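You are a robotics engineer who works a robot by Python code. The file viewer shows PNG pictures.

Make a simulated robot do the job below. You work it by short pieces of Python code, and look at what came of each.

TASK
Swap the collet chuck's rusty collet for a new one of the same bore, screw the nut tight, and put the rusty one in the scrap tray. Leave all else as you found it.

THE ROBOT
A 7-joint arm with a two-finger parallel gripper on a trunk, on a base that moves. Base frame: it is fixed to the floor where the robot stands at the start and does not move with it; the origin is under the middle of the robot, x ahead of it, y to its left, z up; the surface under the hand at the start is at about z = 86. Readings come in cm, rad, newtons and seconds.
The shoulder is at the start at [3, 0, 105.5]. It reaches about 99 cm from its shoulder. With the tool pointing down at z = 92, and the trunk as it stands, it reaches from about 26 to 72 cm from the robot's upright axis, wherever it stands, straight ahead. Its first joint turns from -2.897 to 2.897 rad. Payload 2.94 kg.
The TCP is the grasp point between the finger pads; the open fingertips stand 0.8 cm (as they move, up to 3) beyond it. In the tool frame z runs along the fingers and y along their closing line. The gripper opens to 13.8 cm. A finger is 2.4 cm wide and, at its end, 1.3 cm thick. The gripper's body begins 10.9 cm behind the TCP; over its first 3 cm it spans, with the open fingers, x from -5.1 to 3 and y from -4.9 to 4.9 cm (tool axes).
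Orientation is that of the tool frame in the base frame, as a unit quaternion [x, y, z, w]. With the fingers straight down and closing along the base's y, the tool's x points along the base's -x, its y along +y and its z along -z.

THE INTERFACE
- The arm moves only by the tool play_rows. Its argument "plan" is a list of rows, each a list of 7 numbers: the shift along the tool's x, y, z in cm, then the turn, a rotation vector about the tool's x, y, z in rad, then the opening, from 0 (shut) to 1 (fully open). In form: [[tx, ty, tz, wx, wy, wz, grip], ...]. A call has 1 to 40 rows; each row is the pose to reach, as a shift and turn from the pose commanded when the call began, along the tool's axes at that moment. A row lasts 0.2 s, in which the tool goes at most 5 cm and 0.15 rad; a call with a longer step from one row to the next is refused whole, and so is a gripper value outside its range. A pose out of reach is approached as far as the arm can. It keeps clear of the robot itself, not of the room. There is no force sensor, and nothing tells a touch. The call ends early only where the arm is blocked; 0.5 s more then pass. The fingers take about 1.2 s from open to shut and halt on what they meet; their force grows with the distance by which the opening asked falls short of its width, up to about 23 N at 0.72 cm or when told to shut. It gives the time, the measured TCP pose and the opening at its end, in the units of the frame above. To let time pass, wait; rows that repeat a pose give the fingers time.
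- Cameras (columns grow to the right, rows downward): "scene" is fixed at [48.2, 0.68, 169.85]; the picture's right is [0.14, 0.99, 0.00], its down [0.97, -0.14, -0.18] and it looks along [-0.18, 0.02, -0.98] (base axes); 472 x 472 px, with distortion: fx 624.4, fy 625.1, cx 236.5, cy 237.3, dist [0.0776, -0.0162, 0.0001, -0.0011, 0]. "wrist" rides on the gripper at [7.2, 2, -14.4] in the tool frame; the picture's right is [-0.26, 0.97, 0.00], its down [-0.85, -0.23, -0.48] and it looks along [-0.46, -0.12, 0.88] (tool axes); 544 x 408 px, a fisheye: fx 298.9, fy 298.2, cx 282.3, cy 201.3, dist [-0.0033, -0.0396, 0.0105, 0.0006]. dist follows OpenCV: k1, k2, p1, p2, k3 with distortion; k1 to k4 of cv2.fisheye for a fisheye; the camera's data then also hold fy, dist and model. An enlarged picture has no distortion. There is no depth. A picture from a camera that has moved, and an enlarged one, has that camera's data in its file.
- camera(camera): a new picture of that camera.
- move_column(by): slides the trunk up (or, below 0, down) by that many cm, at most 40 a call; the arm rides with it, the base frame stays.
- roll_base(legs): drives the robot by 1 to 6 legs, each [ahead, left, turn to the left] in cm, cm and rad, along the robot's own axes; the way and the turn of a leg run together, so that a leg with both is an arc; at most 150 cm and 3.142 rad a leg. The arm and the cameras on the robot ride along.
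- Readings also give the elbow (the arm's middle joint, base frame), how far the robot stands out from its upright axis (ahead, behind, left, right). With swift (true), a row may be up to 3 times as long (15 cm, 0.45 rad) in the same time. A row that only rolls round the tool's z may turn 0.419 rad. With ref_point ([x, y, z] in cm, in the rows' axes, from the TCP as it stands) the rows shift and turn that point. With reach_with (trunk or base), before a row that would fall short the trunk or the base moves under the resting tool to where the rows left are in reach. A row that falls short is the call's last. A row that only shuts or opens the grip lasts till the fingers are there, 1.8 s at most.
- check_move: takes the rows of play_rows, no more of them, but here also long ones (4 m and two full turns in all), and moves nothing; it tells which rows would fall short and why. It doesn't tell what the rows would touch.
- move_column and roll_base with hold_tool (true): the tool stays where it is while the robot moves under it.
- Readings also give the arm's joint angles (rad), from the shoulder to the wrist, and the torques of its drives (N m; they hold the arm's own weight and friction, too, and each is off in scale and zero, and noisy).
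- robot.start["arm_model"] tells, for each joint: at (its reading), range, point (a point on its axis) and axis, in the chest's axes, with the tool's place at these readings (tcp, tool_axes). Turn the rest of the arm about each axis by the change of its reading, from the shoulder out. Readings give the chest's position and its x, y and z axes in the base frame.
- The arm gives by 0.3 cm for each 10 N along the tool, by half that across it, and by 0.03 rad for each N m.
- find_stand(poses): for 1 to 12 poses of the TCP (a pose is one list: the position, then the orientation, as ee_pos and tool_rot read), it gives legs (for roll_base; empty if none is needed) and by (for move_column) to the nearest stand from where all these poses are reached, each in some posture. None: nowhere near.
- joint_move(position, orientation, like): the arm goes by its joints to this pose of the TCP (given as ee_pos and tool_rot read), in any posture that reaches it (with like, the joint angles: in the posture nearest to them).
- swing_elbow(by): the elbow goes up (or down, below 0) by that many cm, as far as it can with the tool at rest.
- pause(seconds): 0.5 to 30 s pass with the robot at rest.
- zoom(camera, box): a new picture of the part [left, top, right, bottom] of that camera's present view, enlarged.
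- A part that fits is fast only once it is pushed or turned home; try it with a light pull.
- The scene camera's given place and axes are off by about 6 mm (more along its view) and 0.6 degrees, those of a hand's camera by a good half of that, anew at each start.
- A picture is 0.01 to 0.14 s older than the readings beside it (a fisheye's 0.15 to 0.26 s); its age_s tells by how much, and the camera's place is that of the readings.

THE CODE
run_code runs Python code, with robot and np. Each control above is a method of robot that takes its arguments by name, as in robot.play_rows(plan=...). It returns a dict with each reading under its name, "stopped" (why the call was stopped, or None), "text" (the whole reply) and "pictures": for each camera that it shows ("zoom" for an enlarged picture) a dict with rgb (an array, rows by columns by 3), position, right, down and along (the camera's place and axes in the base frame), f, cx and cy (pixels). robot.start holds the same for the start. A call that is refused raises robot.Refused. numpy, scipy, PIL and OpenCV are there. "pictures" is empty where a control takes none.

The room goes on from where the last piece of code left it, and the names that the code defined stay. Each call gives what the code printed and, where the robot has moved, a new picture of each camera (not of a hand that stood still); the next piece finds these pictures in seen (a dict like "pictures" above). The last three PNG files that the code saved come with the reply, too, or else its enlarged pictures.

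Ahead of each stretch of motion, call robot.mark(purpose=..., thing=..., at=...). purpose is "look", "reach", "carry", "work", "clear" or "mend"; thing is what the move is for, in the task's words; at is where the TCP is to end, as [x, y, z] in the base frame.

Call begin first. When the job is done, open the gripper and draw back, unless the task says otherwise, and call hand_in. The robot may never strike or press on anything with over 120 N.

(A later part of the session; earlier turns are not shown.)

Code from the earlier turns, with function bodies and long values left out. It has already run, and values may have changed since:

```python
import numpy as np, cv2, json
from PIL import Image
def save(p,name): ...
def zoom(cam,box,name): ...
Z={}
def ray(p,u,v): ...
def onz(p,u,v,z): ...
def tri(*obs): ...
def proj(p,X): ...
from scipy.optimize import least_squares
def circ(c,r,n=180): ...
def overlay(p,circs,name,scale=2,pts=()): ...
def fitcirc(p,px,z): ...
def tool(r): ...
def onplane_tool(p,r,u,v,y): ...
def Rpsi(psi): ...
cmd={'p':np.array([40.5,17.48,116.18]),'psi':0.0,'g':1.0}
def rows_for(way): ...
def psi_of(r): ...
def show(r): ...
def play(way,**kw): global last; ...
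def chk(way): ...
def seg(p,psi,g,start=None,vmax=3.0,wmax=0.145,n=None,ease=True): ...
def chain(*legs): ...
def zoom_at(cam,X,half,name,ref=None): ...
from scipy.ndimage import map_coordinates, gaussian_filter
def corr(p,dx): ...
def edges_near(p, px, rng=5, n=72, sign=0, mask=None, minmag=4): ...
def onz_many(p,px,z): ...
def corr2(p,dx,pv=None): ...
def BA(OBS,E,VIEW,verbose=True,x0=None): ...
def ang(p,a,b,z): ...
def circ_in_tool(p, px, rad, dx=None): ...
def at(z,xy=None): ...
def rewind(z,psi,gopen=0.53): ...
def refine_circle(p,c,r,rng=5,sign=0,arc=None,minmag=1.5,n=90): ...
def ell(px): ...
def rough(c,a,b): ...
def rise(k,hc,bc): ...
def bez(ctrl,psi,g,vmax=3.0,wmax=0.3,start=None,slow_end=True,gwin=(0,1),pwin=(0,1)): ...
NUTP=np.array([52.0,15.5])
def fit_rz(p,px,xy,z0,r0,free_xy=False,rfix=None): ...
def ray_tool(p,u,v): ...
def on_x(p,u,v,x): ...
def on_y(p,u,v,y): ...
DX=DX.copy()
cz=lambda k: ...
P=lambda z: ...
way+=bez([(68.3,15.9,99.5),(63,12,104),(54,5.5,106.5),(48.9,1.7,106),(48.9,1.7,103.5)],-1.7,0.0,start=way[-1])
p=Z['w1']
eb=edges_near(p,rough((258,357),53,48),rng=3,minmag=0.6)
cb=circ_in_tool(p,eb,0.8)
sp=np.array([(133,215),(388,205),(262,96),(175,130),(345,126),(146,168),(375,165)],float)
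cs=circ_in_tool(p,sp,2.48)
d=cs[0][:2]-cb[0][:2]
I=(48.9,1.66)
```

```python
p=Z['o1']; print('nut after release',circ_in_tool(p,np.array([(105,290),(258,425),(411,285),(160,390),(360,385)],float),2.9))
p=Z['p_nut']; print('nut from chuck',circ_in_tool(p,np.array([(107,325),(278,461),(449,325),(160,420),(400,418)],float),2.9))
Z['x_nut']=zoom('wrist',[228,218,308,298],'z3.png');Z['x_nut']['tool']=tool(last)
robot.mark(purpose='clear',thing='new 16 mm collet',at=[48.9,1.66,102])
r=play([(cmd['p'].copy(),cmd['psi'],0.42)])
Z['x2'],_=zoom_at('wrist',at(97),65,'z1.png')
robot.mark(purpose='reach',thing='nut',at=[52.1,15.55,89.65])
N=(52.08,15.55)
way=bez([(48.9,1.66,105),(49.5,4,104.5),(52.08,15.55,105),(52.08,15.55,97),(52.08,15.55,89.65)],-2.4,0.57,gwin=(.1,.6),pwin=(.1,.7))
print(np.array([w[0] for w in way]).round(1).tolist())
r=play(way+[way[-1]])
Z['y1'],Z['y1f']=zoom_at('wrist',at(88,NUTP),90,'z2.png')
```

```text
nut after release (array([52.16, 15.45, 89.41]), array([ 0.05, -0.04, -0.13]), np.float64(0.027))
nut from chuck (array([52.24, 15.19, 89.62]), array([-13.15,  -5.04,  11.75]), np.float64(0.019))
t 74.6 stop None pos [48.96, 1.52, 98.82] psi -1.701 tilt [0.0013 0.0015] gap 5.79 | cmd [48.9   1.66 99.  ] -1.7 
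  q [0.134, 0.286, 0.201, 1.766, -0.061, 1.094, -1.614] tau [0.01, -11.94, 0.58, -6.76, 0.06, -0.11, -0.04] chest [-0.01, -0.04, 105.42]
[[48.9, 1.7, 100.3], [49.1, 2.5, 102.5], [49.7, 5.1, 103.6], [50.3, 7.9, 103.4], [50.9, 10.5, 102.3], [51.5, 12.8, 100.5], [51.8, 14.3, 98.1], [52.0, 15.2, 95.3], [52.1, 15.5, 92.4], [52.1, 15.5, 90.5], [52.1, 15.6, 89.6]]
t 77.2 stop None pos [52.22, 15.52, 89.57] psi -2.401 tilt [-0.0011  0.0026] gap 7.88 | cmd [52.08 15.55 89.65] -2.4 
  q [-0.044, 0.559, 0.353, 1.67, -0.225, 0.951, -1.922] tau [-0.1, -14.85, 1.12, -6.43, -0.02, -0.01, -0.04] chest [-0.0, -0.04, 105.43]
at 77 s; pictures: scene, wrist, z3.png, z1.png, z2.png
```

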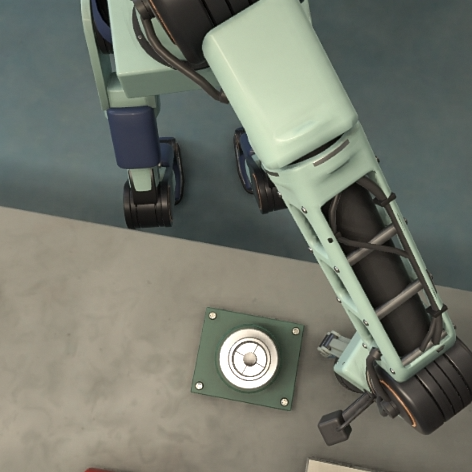

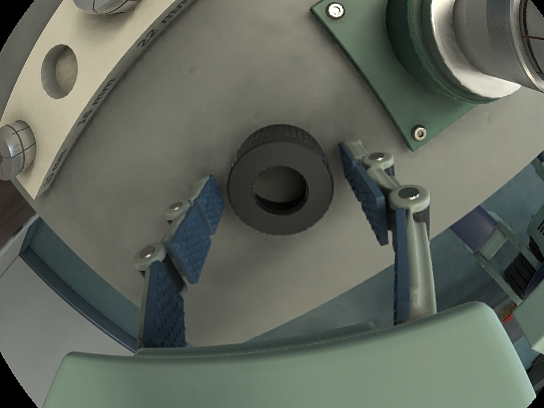

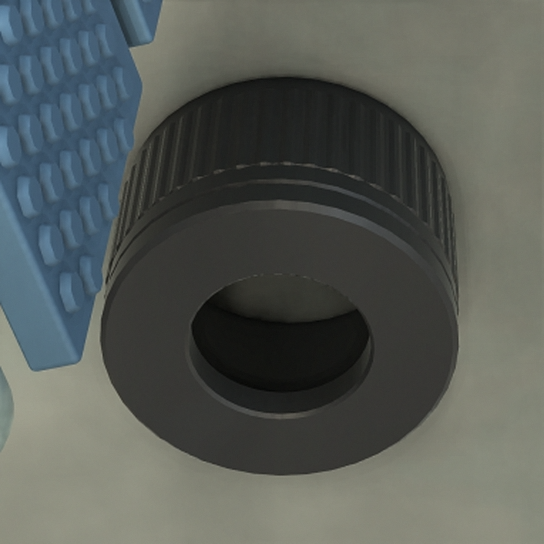

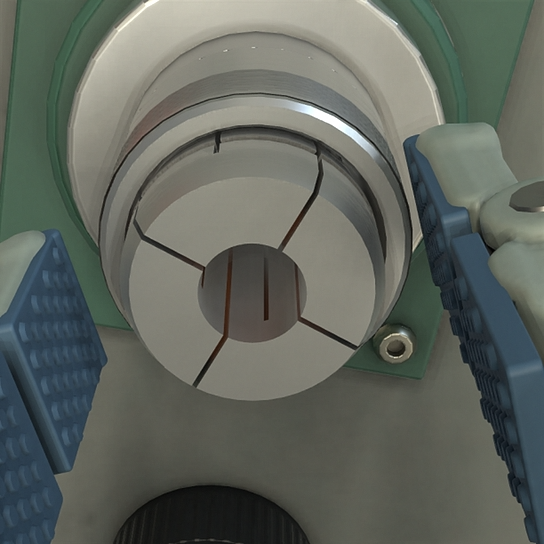

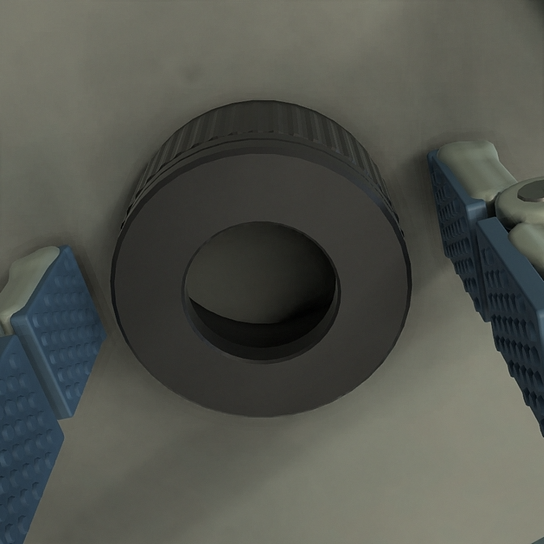

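```python
Z['y_ch']=zoom('wrist',[400,0,544,144],'z1.png');Z['y_ch']['tool']=tool(last)
r=play([(cmd['p'].copy(),cmd['psi'],0.0)])
robot.mark(purpose='carry',thing='nut',at=[48.85,1.62,98.9])
way=bez([(52.08,15.55,98),(52,15.5,105.5),(50,7,105),(48.87,1.64,105),(48.87,1.64,102.0)],-2.95,0.0,pwin=(.2,.9))
print(np.array([w[0] for w in way]).round(1).tolist())
r=play(way+[way[-1]])
Z['z1'],Z['z1f']=zoom_at('wrist',at(98),90,'z2.png')
```

```text
t 78.3 stop None pos [52.21, 15.51, 89.6] psi -2.401 tilt [0.0007 0.0019] gap 5.83 | cmd [52.08 15.55 89.65] -2.4 
  q [-0.042, 0.559, 0.353, 1.67, -0.225, 0.951, -1.922] tau [-0.32, -14.34, 1.04, -6.97, -0.06, 0.11, -0.02] chest [-0.0, -0.04, 105.43]
[[52.1, 15.5, 90.9], [52.1, 15.5, 93.2], [52.0, 15.2, 96.0], [51.8, 14.6, 98.7], [51.5, 13.3, 101.2], [51.0, 11.2, 103.0], [50.4, 8.7, 104.0], [49.8, 5.9, 104.3], [49.2, 3.2, 103.9], [48.9, 1.8, 102.8], [48.9, 1.6, 102.0]]
t 81.0 stop None pos [48.8, 1.63, 101.83] psi -2.949 tilt [-0.0022 -0.0018] gap 5.83 | cmd [ 48.87   1.64 102.  ] -2.95 
  q [0.328, 0.274, 0.438, 1.714, -0.127, 1.182, -2.806] tau [-0.27, -11.95, 0.86, -8.24, -0.06, -0.05, 0.05] chest [0.01, -0.04, 105.43]
at 81 s; pictures: scene, wrist, z1.png, z2.png
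```

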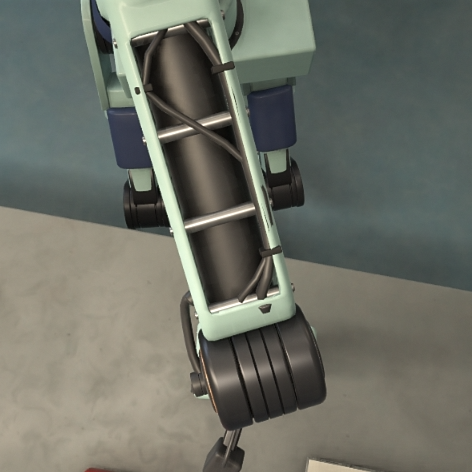

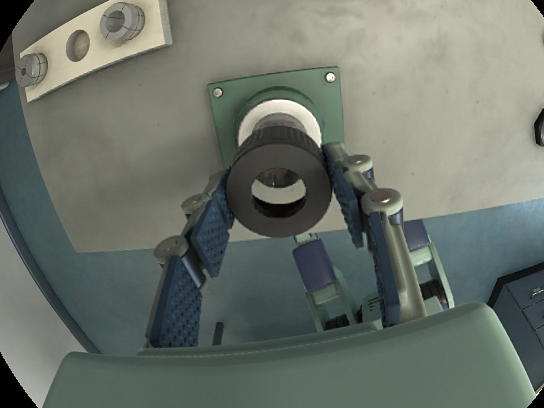

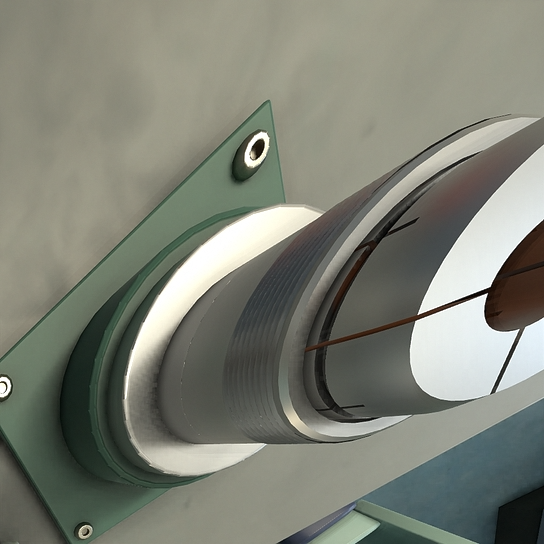

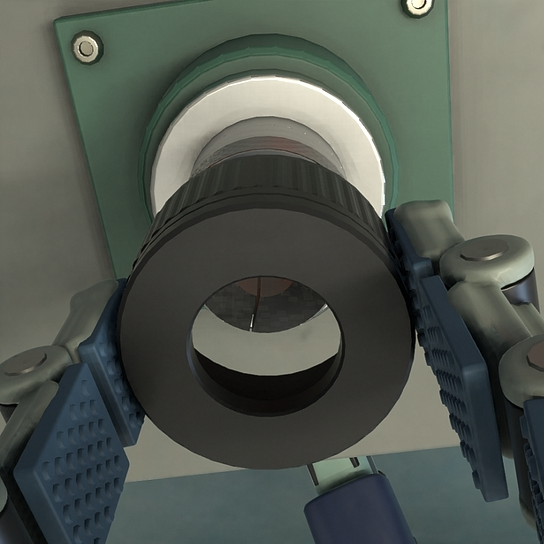

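```python
p=Z['z1']
print('nut top',circ_in_tool(p,np.array([(119,335),(267,469),(415,335),(160,425),(375,425)],float),2.9))
print('nut hole',circ_in_tool(p,np.array([(188,345),(345,345),(267,416),(266,275)],float),1.55))
fl=edges_near(p,[(152,200),(385,200),(268,76),(185,113),(350,112),(268,310),(185,280),(350,280)],rng=5,minmag=6,mask=lambda u,v:v<200)
print('flange',circ_in_tool(p,fl,3.6))
p=Z['l1']
print('before: nut top',circ_in_tool(p,np.array([(122,350),(267,483),(413,348),(163,438),(373,438)],float),2.9))
fl=edges_near(p,[(158,200),(382,200),(268,88),(190,123),(347,122),(268,310),(190,280),(347,280)],rng=5,minmag=6,mask=lambda u,v:v<200)
print('before: flange',circ_in_tool(p,fl,3.6))
```

```text
nut top (array([ 48.86,   1.56, 101.71]), array([0.07, 0.06, 0.12]), np.float64(0.016))
nut hole (array([ 48.82,   1.58, 101.73]), array([0.03, 0.04, 0.1 ]), np.float64(0.005))
flange (array([48.8 ,  1.67, 91.43]), array([ 1.00e-02, -6.00e-02,  1.04e+01]), np.float64(0.025))
before: nut top (array([ 48.84,   1.52, 102.43]), array([ 0.02, -0.02,  0.47]), np.float64(0.029))
before: flange (array([48.73,  1.62, 91.08]), array([-0.06, -0.16, 11.82]), np.float64(0.028))
at 81 s; pictures: none, as the robot has not moved
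```

```python
AX=np.array([48.86,1.65])
r=play([(at(z),-2.95,0.0) for z in (101.5,100.7,100.0,99.4,99.0,98.7)])
Z['aa1'],_=zoom_at('wrist',at(97),80,'z2.png')
```

```text
t 82.5 stop None pos [48.79, 1.53, 98.68] psi -2.949 tilt [-0.004   0.0004] gap 5.83 | cmd [48.86  1.65 98.7 ] -2.95 
  q [0.323, 0.307, 0.433, 1.77, -0.143, 1.098, -2.791] tau [-0.39, -11.31, 1.08, -7.87, 0.37, -0.55, -0.03] chest [-0.01, -0.05, 105.43]
at 83 s; pictures: scene, wrist, z2.png
```

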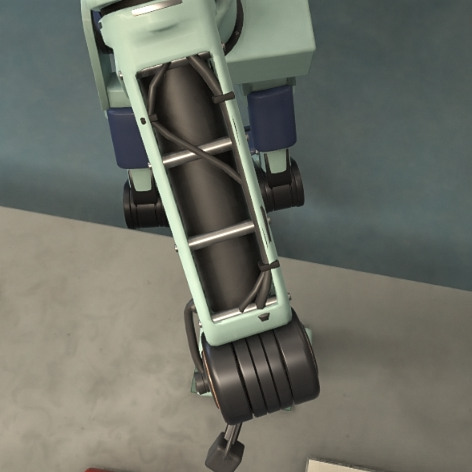

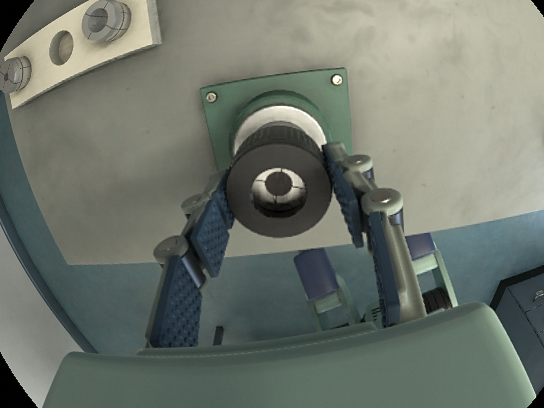

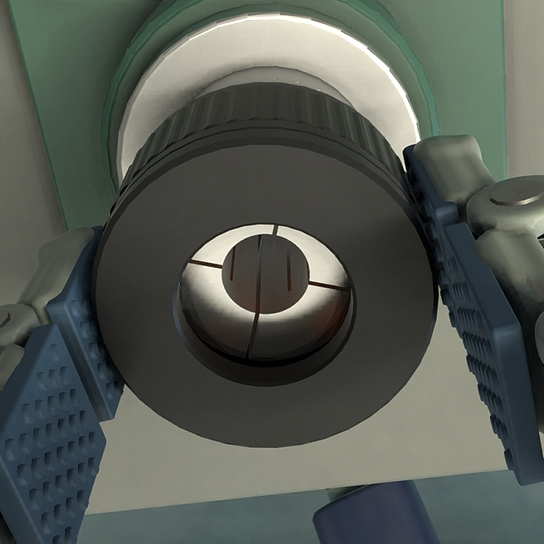

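```python
rise('aa1',(266,304),(266,274))
robot.mark(purpose='work',thing='nut',at=[48.86,1.65,98.45])
way=seg(at(98.55),-2.4,0.0,wmax=0.2,ease=False)
way+=seg(at(98.42),2.9,0.0,start=way[-1],wmax=0.34)
r=play(way+[way[-1]])
Z['aa2'],_=zoom_at('wrist',at(97),80,'z2.png')
```

```text
aa1 [265.2 273.5] [80.2 88.2] nut far edge 447.4 diff 173.9
t 86.9 stop None pos [48.89, 1.49, 98.61] psi 2.903 tilt [ 0.0022 -0.0017] gap 5.83 | cmd [48.86  1.65 98.42] 2.9 
  q [-0.405, 0.307, -0.447, 1.773, 0.147, 1.093, 2.812] tau [-0.73, -10.22, -1.24, -6.28, 0.08, 0.15, 0.04] chest [-0.02, -0.04, 105.43]
at 87 s; pictures: scene, wrist, z2.png
```

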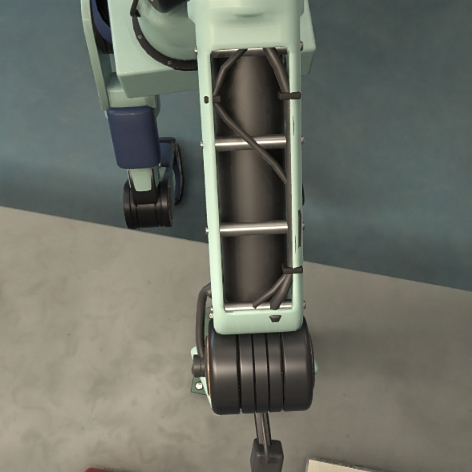

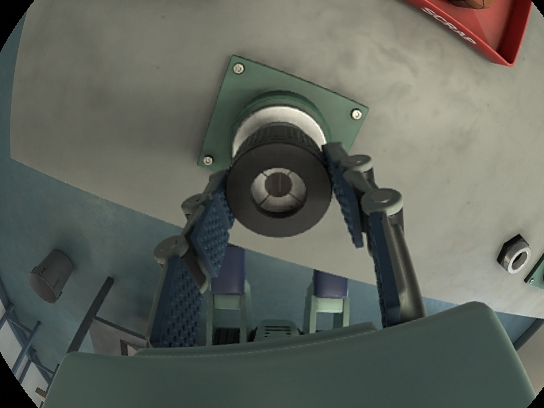

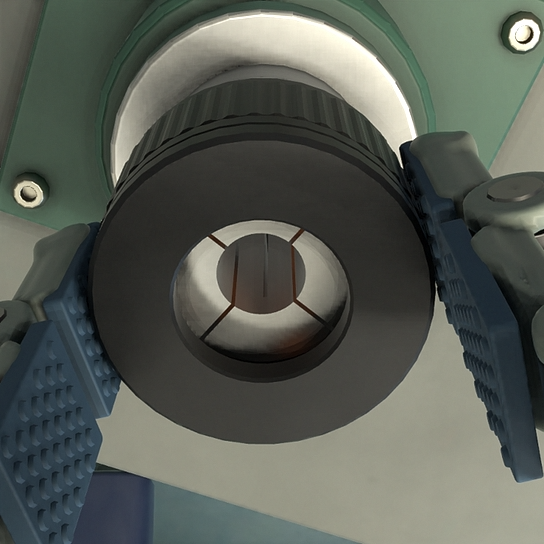

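```python
def rise2(k):
    p=Z[k]; q=corr(p,DX); t,R=p['tool']
    u,v=proj(q,t+R@np.array([0.0,0.0,0.0]))[0]
    eo=edges_near(p,rough((u,v-6),167,151),rng=12,minmag=3,mask=lambda a,b:b>v+110)
    fe=eo[:,1].max(); best=None
    for dv in range(150,180,3):
        for du in (-4,0,4):
            eb=edges_near(p,rough((u-2+du,fe-dv),44.5,40.5),rng=3,minmag=1.5)
            if len(eb)<30: continue
            cb,sb=ell(eb); rr=np.abs(np.linalg.norm((eb-cb)/np.array([44.5,40.5]),axis=1)-1); sc=(rr<0.02).sum()
            if best is None or sc>best[0]: best=(sc,cb,sb)
    print(k,best[0],best[1].round(1),best[2].round(1),'far edge',fe.round(1),'diff',(fe-best[1][1]).round(1))
for k in ('g1','g3','h1','h2','i1','i2','j1','j2','k1','k2','aa1','aa2'): rise2(k)
robot.mark(purpose='work',thing='nut',at=[48.86,1.65,98.4])
r=play(rewind(98.7,-2.95))
Z['bb1'],_=zoom_at('wrist',at(97),80,'z1.png'); rise2('bb1')
way=seg(at(98.42),2.9,0.0,wmax=0.36)
r=play(way)
Z['bb2'],_=zoom_at('wrist',at(97),80,'z2.png'); rise2('bb2')
```

```text
g1 44 [268.7 279.2] [82.2 90.6] far edge 435.6 diff 156.4
g3 12 [262.7 256.5] [79.4 88.9] far edge 418.1 diff 161.6
Traceback (most recent call last):
  File "code49", line 14, in <module>
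    for k in ('g1','g3','h1','h2','i1','i2','j1','j2','k1','k2','aa1','aa2'): rise2(k)
                                                                              ~~~~~^^^
  File "code49", line 13, in rise2
    print(k,best[0],best[1].round(1),best[2].round(1),'far edge',fe.round(1),'diff',(fe-best[1][1]).round(1))
            ~~~~^^^
TypeError: 'NoneType' object is not subscriptable
at 87 s; pictures: none, as the robot has not moved
```

```python
def hough(p,a,b,urange,vrange,arc=(0,2*np.pi),n=60):
    g=gaussian_filter(p['rgb'].astype(float).mean(2),1.0); gy,gx=np.gradient(g)
    t=np.linspace(*arc,n); N=np.stack([np.cos(t)/a,np.sin(t)/b],1);N/=np.linalg.norm(N,axis=1)[:,None]
    U,V=np.meshgrid(urange,vrange); X=U[...,None]+a*np.cos(t);Y=V[...,None]+b*np.sin(t)
    m=np.abs(map_coordinates(gx,[Y,X],order=1)*N[:,0]+map_coordinates(gy,[Y,X],order=1)*N[:,1])
    sc=np.sqrt(m).sum(-1); i=np.unravel_index(sc.argmax(),sc.shape); return U[i],V[i]
def rise2(k):
    p=Z[k]
    u,v=hough(p,167,151,np.arange(250,285,1.),np.arange(270,320,1.),arc=(0.9,2.25))
    eo=edges_near(p,rough((u,v),167,151),rng=5,minmag=3,mask=lambda a,b:b>v+110); fe=eo[:,1].max()
    ub,vb=hough(p,44.5,40.5,np.arange(u-12,u+12,.5),np.arange(fe-185,fe-145,.25))
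    print(k,'far edge',round(fe,1),'bore',ub,round(vb,1),'diff',round(fe-vb,1))
for k in ('g1','g3','h1','h2','i1','i2','j1','j2','k1','k2','aa1','aa2'): rise2(k)
```

```text
g1 far edge 435.7 bore 268.5 279.2 diff 156.5
g3 far edge 431.4 bore 268.0 270.4 diff 161.0
h1 far edge 436.5 bore 269.5 277.5 diff 159.0
h2 far edge 436.2 bore 258.5 273.8 diff 162.5
i1 far edge 440.4 bore 269.5 278.4 diff 162.0
i2 far edge 437.8 bore 269.5 272.0 diff 165.8
j1 far edge 451.5 bore 269.0 285.2 diff 166.2
j2 far edge 444.8 bore 265.5 275.0 diff 169.8
k1 far edge 451.7 bore 269.0 282.4 diff 169.2
k2 far edge 458.4 bore 263.0 286.4 diff 172.0
aa1 far edge 447.4 bore 265.0 273.4 diff 174.0
aa2 far edge 443.8 bore 260.5 273.2 diff 170.5
at 87 s; pictures: none, as the robot has not moved
```

```python
robot.mark(purpose='work',thing='nut',at=[48.86,1.65,98.45])
r=play(rewind(98.72,-2.95))
Z['bb1'],_=zoom_at('wrist',at(97),80,'z1.png'); rise2('bb1')
r=play(seg(at(98.48),2.9,0.0,wmax=0.36))
Z['bb2'],_=zoom_at('wrist',at(97),80,'z2.png'); rise2('bb2')
```

```text
t 91.9 stop None pos [48.83, 1.63, 98.79] psi -2.953 tilt [ 0. -0.] gap 5.88 | cmd [48.86  1.65 98.72] -2.95 
  q [0.333, 0.307, 0.445, 1.768, -0.147, 1.098, -2.791] tau [-0.03, -11.39, 0.92, -6.97, -0.15, -0.05, 0.06] chest [-0.0, -0.04, 105.43]
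bb1 far edge 444.5 bore 267.5 276.5 diff 168.0
t 95.9 stop None pos [48.86, 1.62, 98.54] psi 2.903 tilt [0.004  0.0005] gap 5.88 | cmd [48.86  1.65 98.48] 2.9 
  q [-0.436, 0.311, -0.485, 1.775, 0.162, 1.089, 2.8] tau [-0.38, -9.53, -1.48, -5.21, -0.03, 0.04, -0.05] chest [-0.03, -0.03, 105.43]
bb2 far edge 441.2 bore 272.0 275.5 diff 165.8
at 96 s; pictures: scene, wrist, z1.png, z2.png
```

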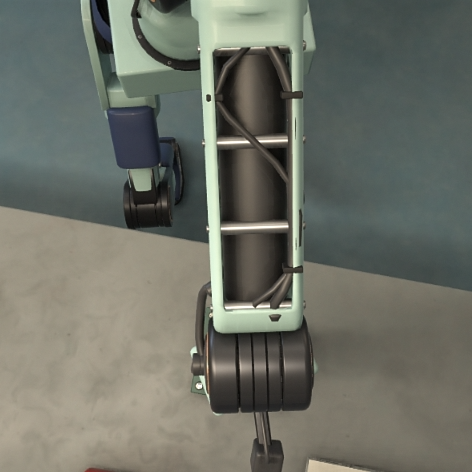

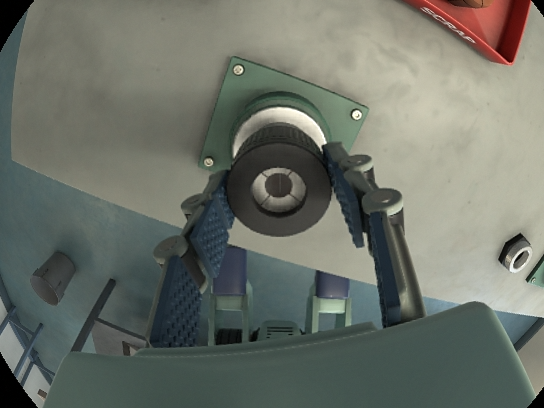

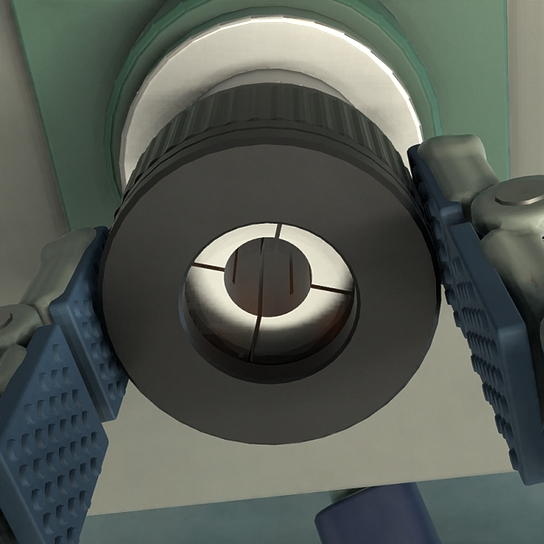

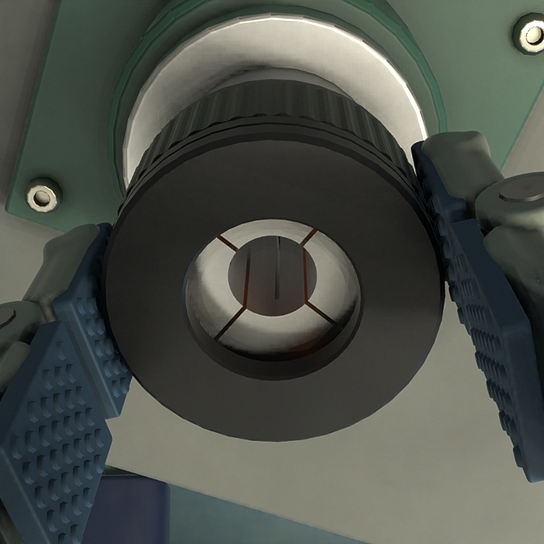

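```python
robot.mark(purpose='work',thing='nut',at=[48.86,1.65,98.38])
r=play(rewind(98.58,-2.95))
Z['cc1'],_=zoom_at('wrist',at(97),80,'z1.png'); rise2('cc1')
r=play(seg(at(98.38),2.9,0.0,wmax=0.36))
Z['cc2'],_=zoom_at('wrist',at(97),80,'z2.png'); rise2('cc2')
```

```text
t 100.9 stop None pos [48.89, 1.6, 98.5] psi -2.949 tilt [-0.0042 -0.0016] gap 5.88 | cmd [48.86  1.65 98.58] -2.95 
  q [0.309, 0.309, 0.415, 1.766, -0.138, 1.098, -2.8] tau [-0.19, -11.54, 0.85, -7.35, -0.08, 0.02, 0.05] chest [-0.0, -0.04, 105.43]
cc1 far edge 439.2 bore 261.0 274.5 diff 164.8
t 104.9 stop None pos [48.88, 1.59, 98.48] psi 2.899 tilt [0.002  0.0002] gap 5.88 | cmd [48.86  1.65 98.38] 2.9 
  q [-0.419, 0.312, -0.464, 1.775, 0.155, 1.089, 2.801] tau [-0.44, -10.13, -1.21, -6.03, -0.1, 0.16, 0.06] chest [-0.01, -0.04, 105.43]
cc2 far edge 435.8 bore 268.5 272.8 diff 163.0
at 105 s; pictures: scene, wrist, z1.png, z2.png
```

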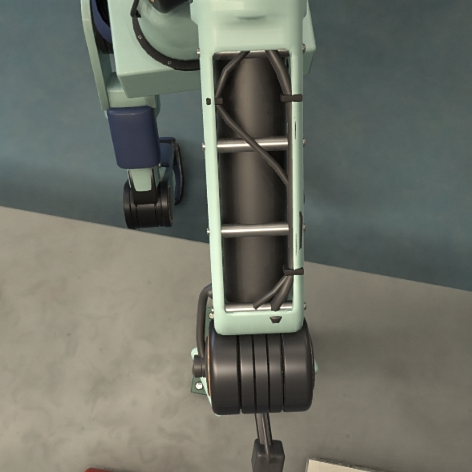

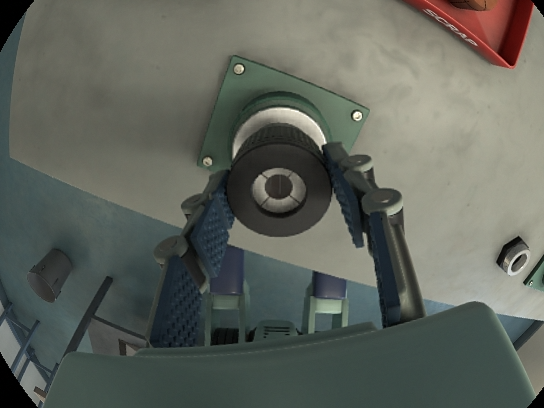

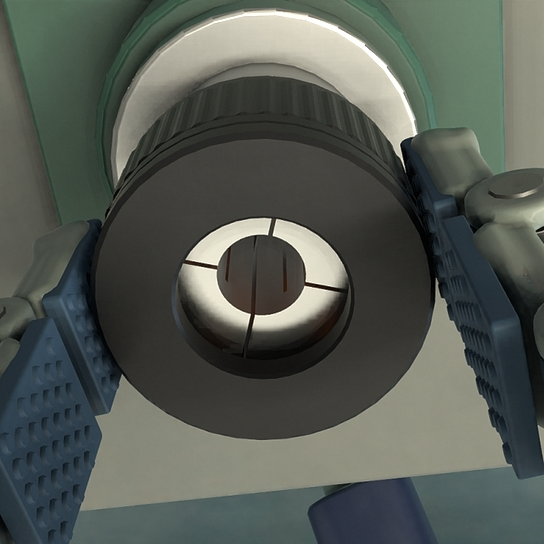

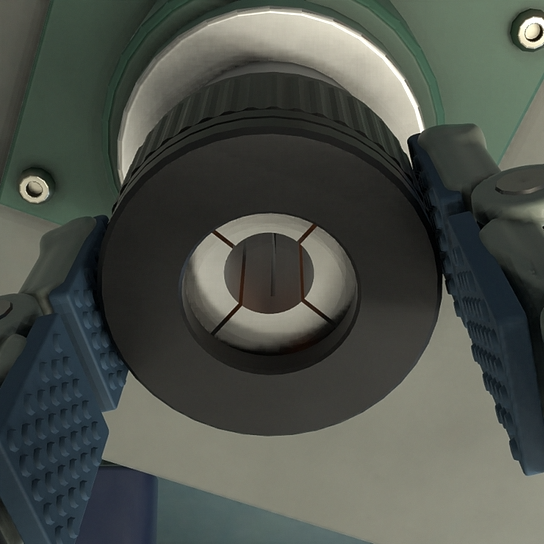

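```python
robot.mark(purpose='work',thing='nut',at=[48.86,1.65,98.25])
r=play(rewind(98.44,-2.95))
Z['dd1'],_=zoom_at('wrist',at(97),80,'z1.png'); rise2('dd1')
r=play(seg(at(98.25),2.9,0.0,wmax=0.36))
Z['dd2'],_=zoom_at('wrist',at(97),80,'z2.png'); rise2('dd2')
```

```text
t 109.9 stop None pos [48.87, 1.58, 98.46] psi -2.951 tilt [ 0. -0.] gap 5.8 | cmd [48.86  1.65 98.44] -2.95 
  q [0.323, 0.309, 0.431, 1.775, -0.143, 1.089, -2.793] tau [-0.21, -11.14, 0.81, -7.51, -0.39, 0.25, 0.08] chest [-0.0, -0.04, 105.43]
dd1 far edge 438.4 bore 260.5 276.9 diff 161.5
t 113.9 stop None pos [48.81, 1.64, 98.24] psi 2.905 tilt [-0.0002  0.002 ] gap 5.8 | cmd [48.86  1.65 98.25] 2.9 
  q [-0.412, 0.312, -0.456, 1.78, 0.155, 1.084, 2.806] tau [0.09, -10.73, -1.18, -6.79, -0.23, 0.21, 0.05] chest [-0.0, -0.04, 105.42]
dd2 far edge 439.2 bore 275.5 279.5 diff 159.8
at 114 s; pictures: scene, wrist, z1.png, z2.png
```

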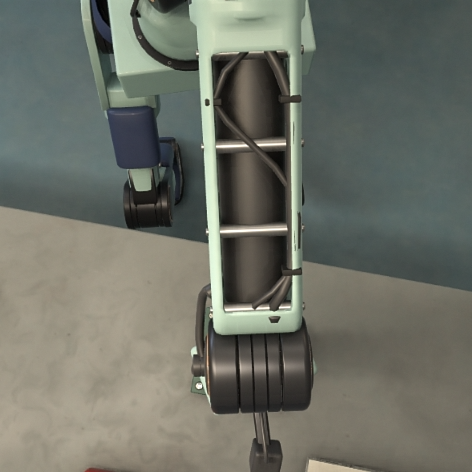

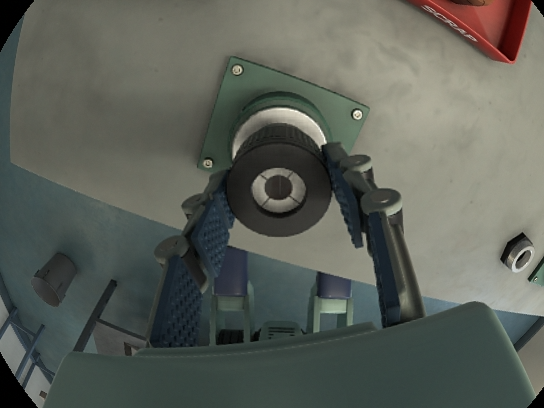

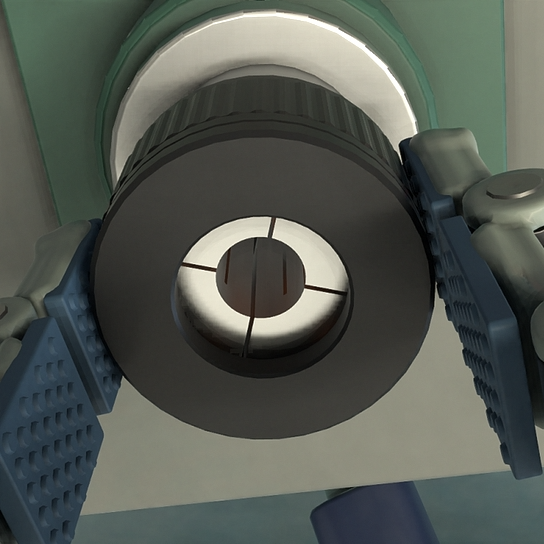

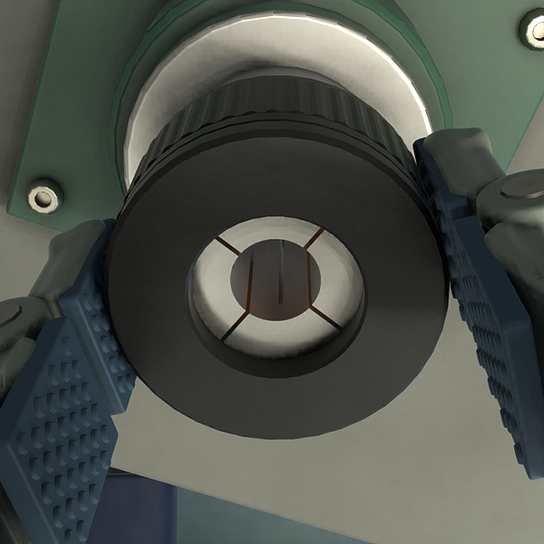

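```python
robot.mark(purpose='work',thing='nut',at=[48.86,1.65,98.15])
way=rewind(98.3,-3.35)
c=robot.check_move(plan=rows_for(way)); print(c['text'])
if 'every row' not in c['text']: way=rewind(98.3,-2.95)
r=play(way)
Z['ee1'],_=zoom_at('wrist',at(97),80,'z1.png'); rise2('ee1')
r=play(seg(at(98.17),1.0,0.0,wmax=0.33))
Z['ee2'],_=zoom_at('wrist',at(97),80,'z2.png'); rise2('ee2')
```

```text
every row is in reach
t 119.2 stop None pos [48.85, 1.65, 98.27] psi 2.935 tilt [-0.002  -0.0002] gap 5.84 | cmd [48.86  1.65 98.3 ] -3.35 
  q [0.67, 0.407, 0.888, 1.778, -0.347, 1.124, -3.016] tau [-0.79, -10.5, 2.08, -6.87, -0.18, 0.06, 0.08] chest [-0.0, -0.04, 105.44]
ee1 far edge 443.2 bore 270.5 283.8 diff 159.5
t 122.8 stop None pos [48.98, 1.66, 98.35] psi 0.983 tilt [ 0.0018 -0.0009] gap 5.73 | cmd [48.86  1.65 98.17] 1.0 
  q [0.08, 0.291, 0.136, 1.778, -0.042, 1.075, 1.054] tau [0.32, -11.99, 0.02, -7.44, 0.63, 0.09, 0.68] chest [-0.0, -0.05, 105.39]
ee2 far edge 449.5 bore 264.5 292.0 diff 157.5
at 123 s; pictures: scene, wrist, z1.png, z2.png
```

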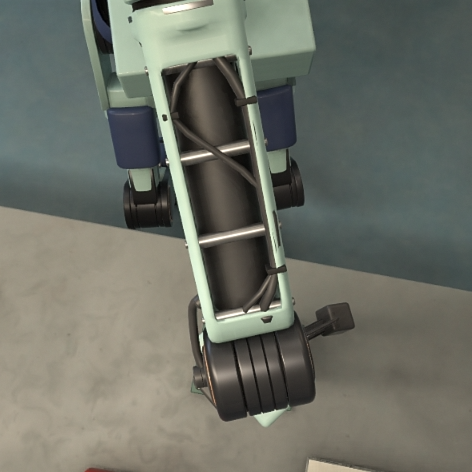

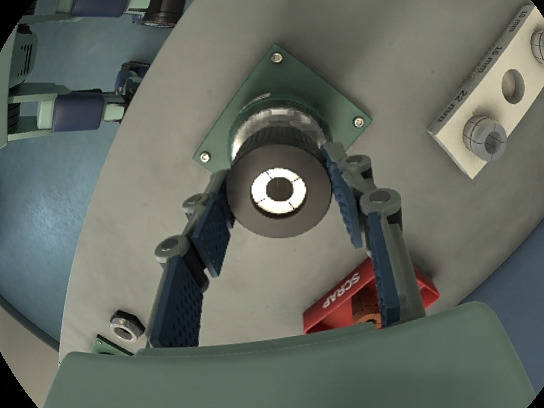

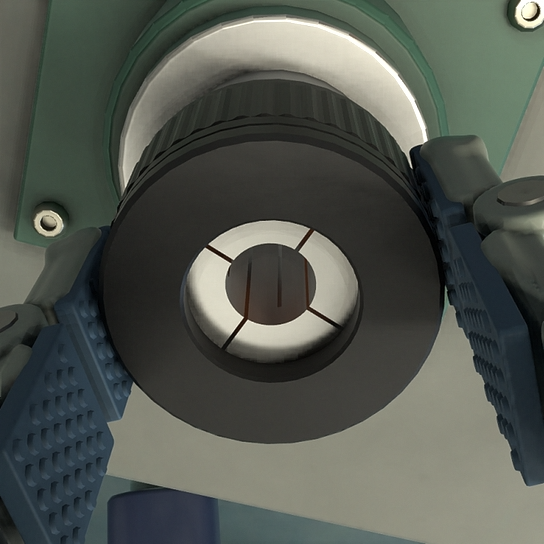

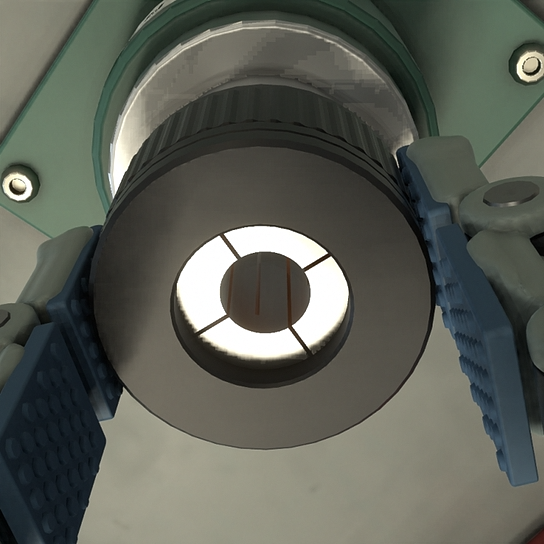

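```python
def knurl(name):
    z=zoom('wrist',[240,115,320,160],name); z['tool']=tool(last); return z
Z['kn0']=knurl('z1.png')
r=play(seg(at(98.17),1.25,0.0,n=3))
Z['kn1']=knurl('z2.png')
Z['ee3'],_=zoom_at('wrist',at(97),80,'z3.png'); rise2('ee3')
```

```text
t 123.9 stop None pos [48.97, 1.7, 98.3] psi 1.233 tilt [-0.0005  0.0028] gap 5.88 | cmd [48.86  1.65 98.17] 1.25 
  q [0.047, 0.29, 0.096, 1.78, -0.028, 1.073, 1.293] tau [0.34, -12.53, -0.57, -8.11, 0.35, -0.01, 0.47] chest [0.01, -0.03, 105.39]
ee3 far edge 452.5 bore 276.5 294.8 diff 157.8
at 124 s; pictures: scene, wrist, z1.png, z2.png, z3.png
```

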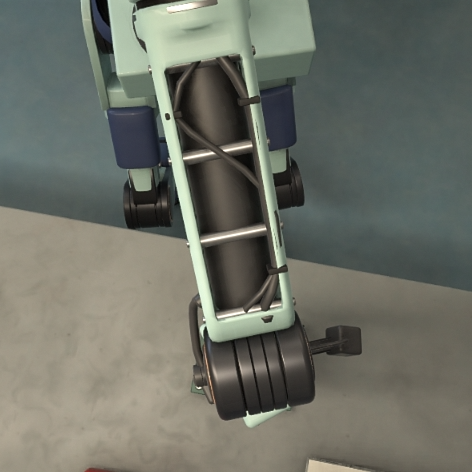

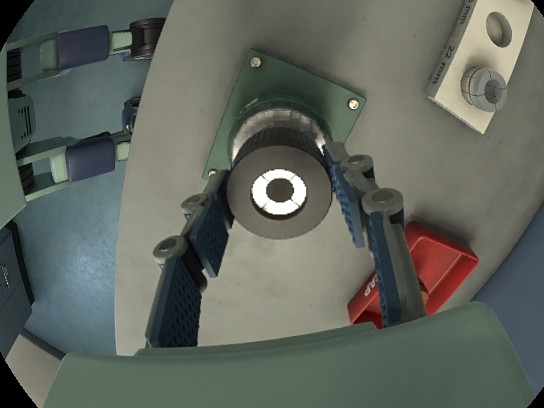

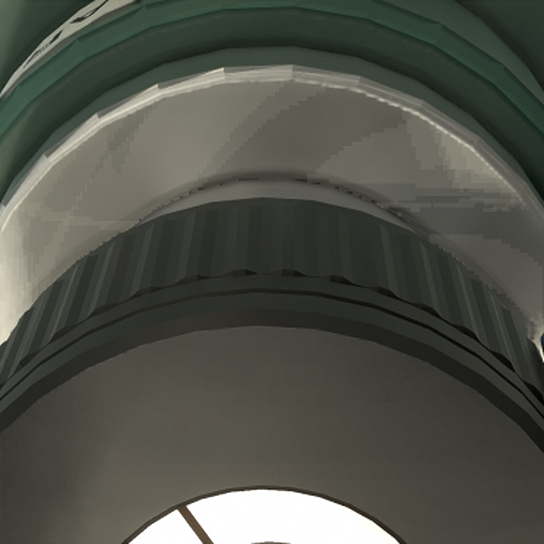

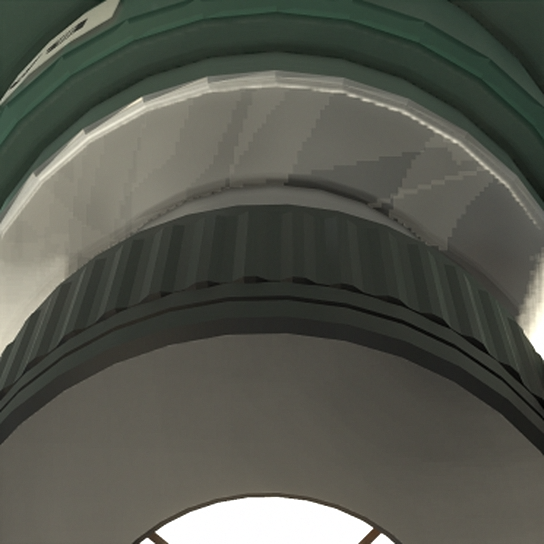

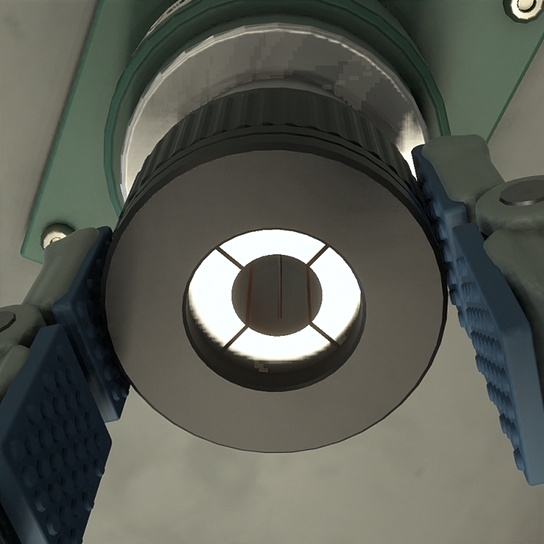

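```python
def depth_fit(k,draw=False):
    p=Z[k]; q=corr(p,DX)
    u,v=hough(p,167,151,np.arange(250,285,1.),np.arange(270,320,1.),arc=(0.9,2.25))
    eo=edges_near(p,rough((u,v),167,151),rng=6,n=180,minmag=3,mask=lambda a,b:b>v+70)
    c=circ_in_tool(p,eo,2.9)[0]
    # near edge of the top face and outer silhouette
    for _ in range(2):
        e1=refine_circle(q,c,2.9,rng=3,arc=lambda d:d[1]>60,minmag=3,n=180)
        e2=refine_circle(q,c,1.55,rng=3,arc=lambda d:d[1]<-25,minmag=2,n=120)
        def f(x):
            return np.r_[np.linalg.norm(onz_many(q,e1,x[2])[:,:2]-x[:2],axis=1)-2.9,np.linalg.norm(onz_many(q,e2,x[2])[:,:2]-x[:2],axis=1)-RH]
        c=least_squares(f,c,loss='soft_l1',f_scale=0.01).x
    fe=eo[:,1].max()
    ub,vb=hough(p,44.5,40.5,np.arange(u-12,u+12,.5),np.arange(fe-185,fe-145,.25))
    eb=edges_near(p,rough((ub,vb),44.8,40.8),rng=2,minmag=1)
    def g(x): return np.linalg.norm(onz_many(q,eb,x[0])[:,:2]-c[:2],axis=1)-x[1]
    sol=least_squares(g,[c[2]-.6,.8],loss='soft_l1',f_scale=0.01)
    if draw: overlay(q,[(c,2.9),(c,RH),((c[0],c[1],sol.x[0]),sol.x[1])],draw)
    return c,c[2]-sol.x[0],sol.x[1]
RH=1.53
turns=dict(g1=0,g2=.16,g3=.923,h1=.923,h2=1.854,i1=1.854,i2=2.785,j1=2.785,j2=3.716,k1=3.716,aa1=-0,aa2=-.931,bb1=-.931,bb2=-1.862,cc1=-1.862,cc2=-2.793,dd1=-2.793,dd2=-3.724,ee1=-3.724,ee2=-4.416,ee3=-4.456)
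for k,tn in turns.items():
    try:
        c,d,rb=depth_fit(k,draw={'g1':'z1.png','ee3':'z2.png'}.get(k,False)); print(k,tn,c.round(2),'depth %.3f'%d,'rb %.3f'%rb,'depth-0.15*turns %.3f'%(d-.15*tn))
    except Exception as e: print(k,e)
```

```text
g1 0 [48.87  1.54 97.94] depth 0.557 rb 0.790 depth-0.15*turns 0.557
g2 0.16 [48.99  1.46 98.07] depth 0.588 rb 0.791 depth-0.15*turns 0.564
g3 0.923 [48.92  1.47 98.06] depth 0.710 rb 0.794 depth-0.15*turns 0.571
h1 0.923 [48.87  1.54 98.08] depth 0.705 rb 0.793 depth-0.15*turns 0.567
h2 1.854 [48.97  1.66 98.22] depth 0.853 rb 0.794 depth-0.15*turns 0.575
i1 1.854 [48.9   1.5  98.27] depth 0.844 rb 0.792 depth-0.15*turns 0.565
i2 2.785 [48.91  1.49 98.31] depth 0.982 rb 0.793 depth-0.15*turns 0.564
j1 2.785 [48.78  1.54 98.49] depth 0.986 rb 0.793 depth-0.15*turns 0.568
j2 3.716 [48.88  1.56 98.49] depth 1.113 rb 0.793 depth-0.15*turns 0.555
k1 3.716 [48.74  1.54 98.44] depth 1.128 rb 0.794 depth-0.15*turns 0.571
aa1 0 [48.88  1.62 98.49] depth 1.270 rb 0.796 depth-0.15*turns 1.270
aa2 -0.931 [48.92  1.66 98.39] depth 1.092 rb 0.796 depth-0.15*turns 1.232
bb1 -0.931 [48.87  1.51 98.51] depth 1.073 rb 0.798 depth-0.15*turns 1.212
bb2 -1.862 [48.87  1.48 98.23] depth 0.953 rb 0.794 depth-0.15*turns 1.232
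cc1 -1.862 [48.95  1.64 98.29] depth 0.939 rb 0.797 depth-0.15*turns 1.218
cc2 -2.793 [48.99  1.52 98.28] depth 0.792 rb 0.792 depth-0.15*turns 1.211
dd1 -2.793 [48.94  1.6  98.25] depth 0.785 rb 0.795 depth-0.15*turns 1.204
dd2 -3.724 [48.82  1.45 97.96] depth 0.674 rb 0.795 depth-0.15*turns 1.233
ee1 -3.724 [48.83  1.52 98.14] depth 0.656 rb 0.793 depth-0.15*turns 1.215
ee2 -4.416 [48.98  1.29 97.81] depth 0.650 rb 0.799 depth-0.15*turns 1.312
ee3 -4.456 [49.05  1.37 97.94] depth 0.609 rb 0.793 depth-0.15*turns 1.277
at 124 s; pictures: z1.png, z2.png
```

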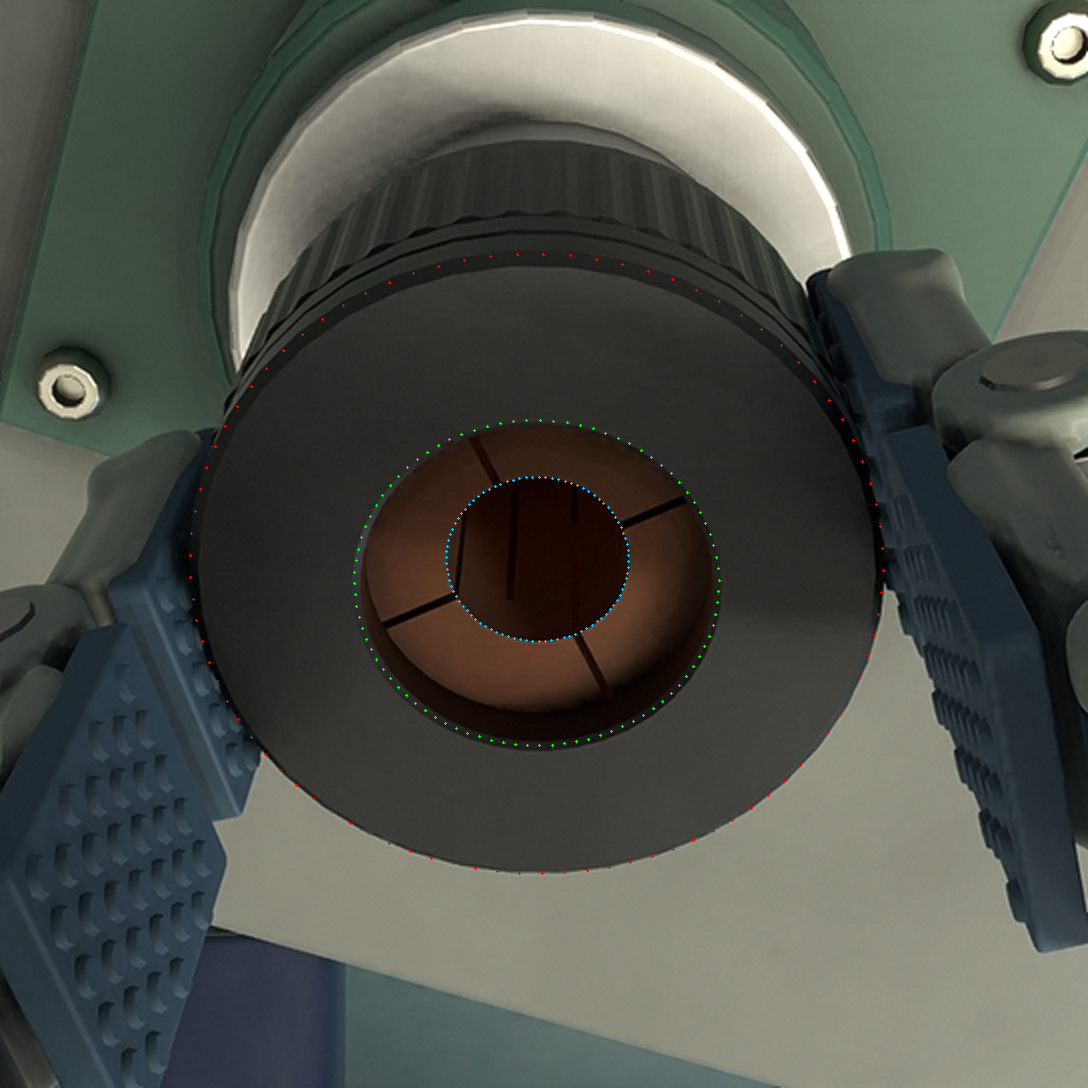

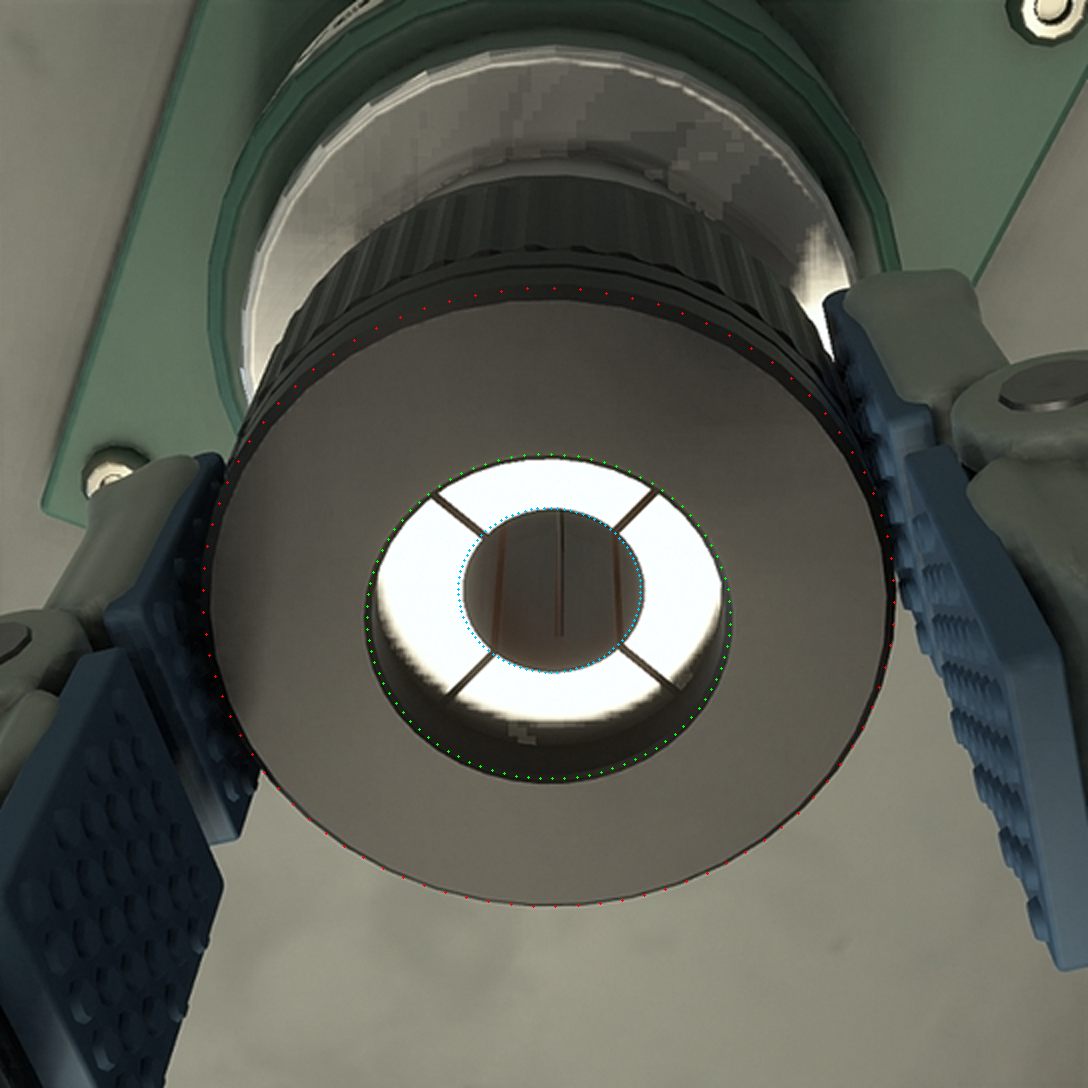

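```python
Z['hz']=zoom('wrist',[245,158,313,226],'z1.png');Z['hz']['tool']=tool(last)
def unwrap(k,c,dz,r=3.0,half=0.9,n=720):
    p=Z[k];q=corr(p,DX);o=np.array(q['position']);a0=np.arctan2(o[1]-c[1],o[0]-c[0])
    a=a0+np.linspace(-half,half,n); g=p['rgb'].astype(float).mean(2); rows=[]
    for z in dz:
        Q=proj(q,np.stack([c[0]+r*np.cos(a),c[1]+r*np.sin(a),np.full(n,c[2]-z)],1)); rows.append(map_coordinates(g,[Q[:,1],Q[:,0]],order=1))
    return a,a0,np.array(rows)
CC={}
ims=[]
for k in ('g1','g2','dd2','ee1','ee2','ee3'):
    c,d,rb=depth_fit(k);CC[k]=c
    a,a0,U=unwrap(k,c,np.linspace(0,3.2,60),r=2.98)
    s_=U[28:50].mean(0); s_=s_-gaussian_filter(s_,25); w=np.hanning(len(s_))
    Ns=np.arange(30,90,.25); F=np.array([(s_*w*np.exp(-1j*N*(a-a0))).sum() for N in Ns]); 
    print(k,'N',Ns[np.abs(F).argmax()],np.abs(F).max().round(0))
    ims.append(np.clip((U-U[28:50].mean())*6+128,0,255))
Image.fromarray(np.vstack(ims).astype(np.uint8)).resize((1080,720)).save('z2.png')
```

```text
g1 N 45.75 693.0
g2 N 52.25 558.0
dd2 N 52.5 715.0
ee1 N 53.0 595.0
ee2 N 44.5 621.0
ee3 N 45.75 587.0
at 124 s; pictures: z1.png, z2.png
```

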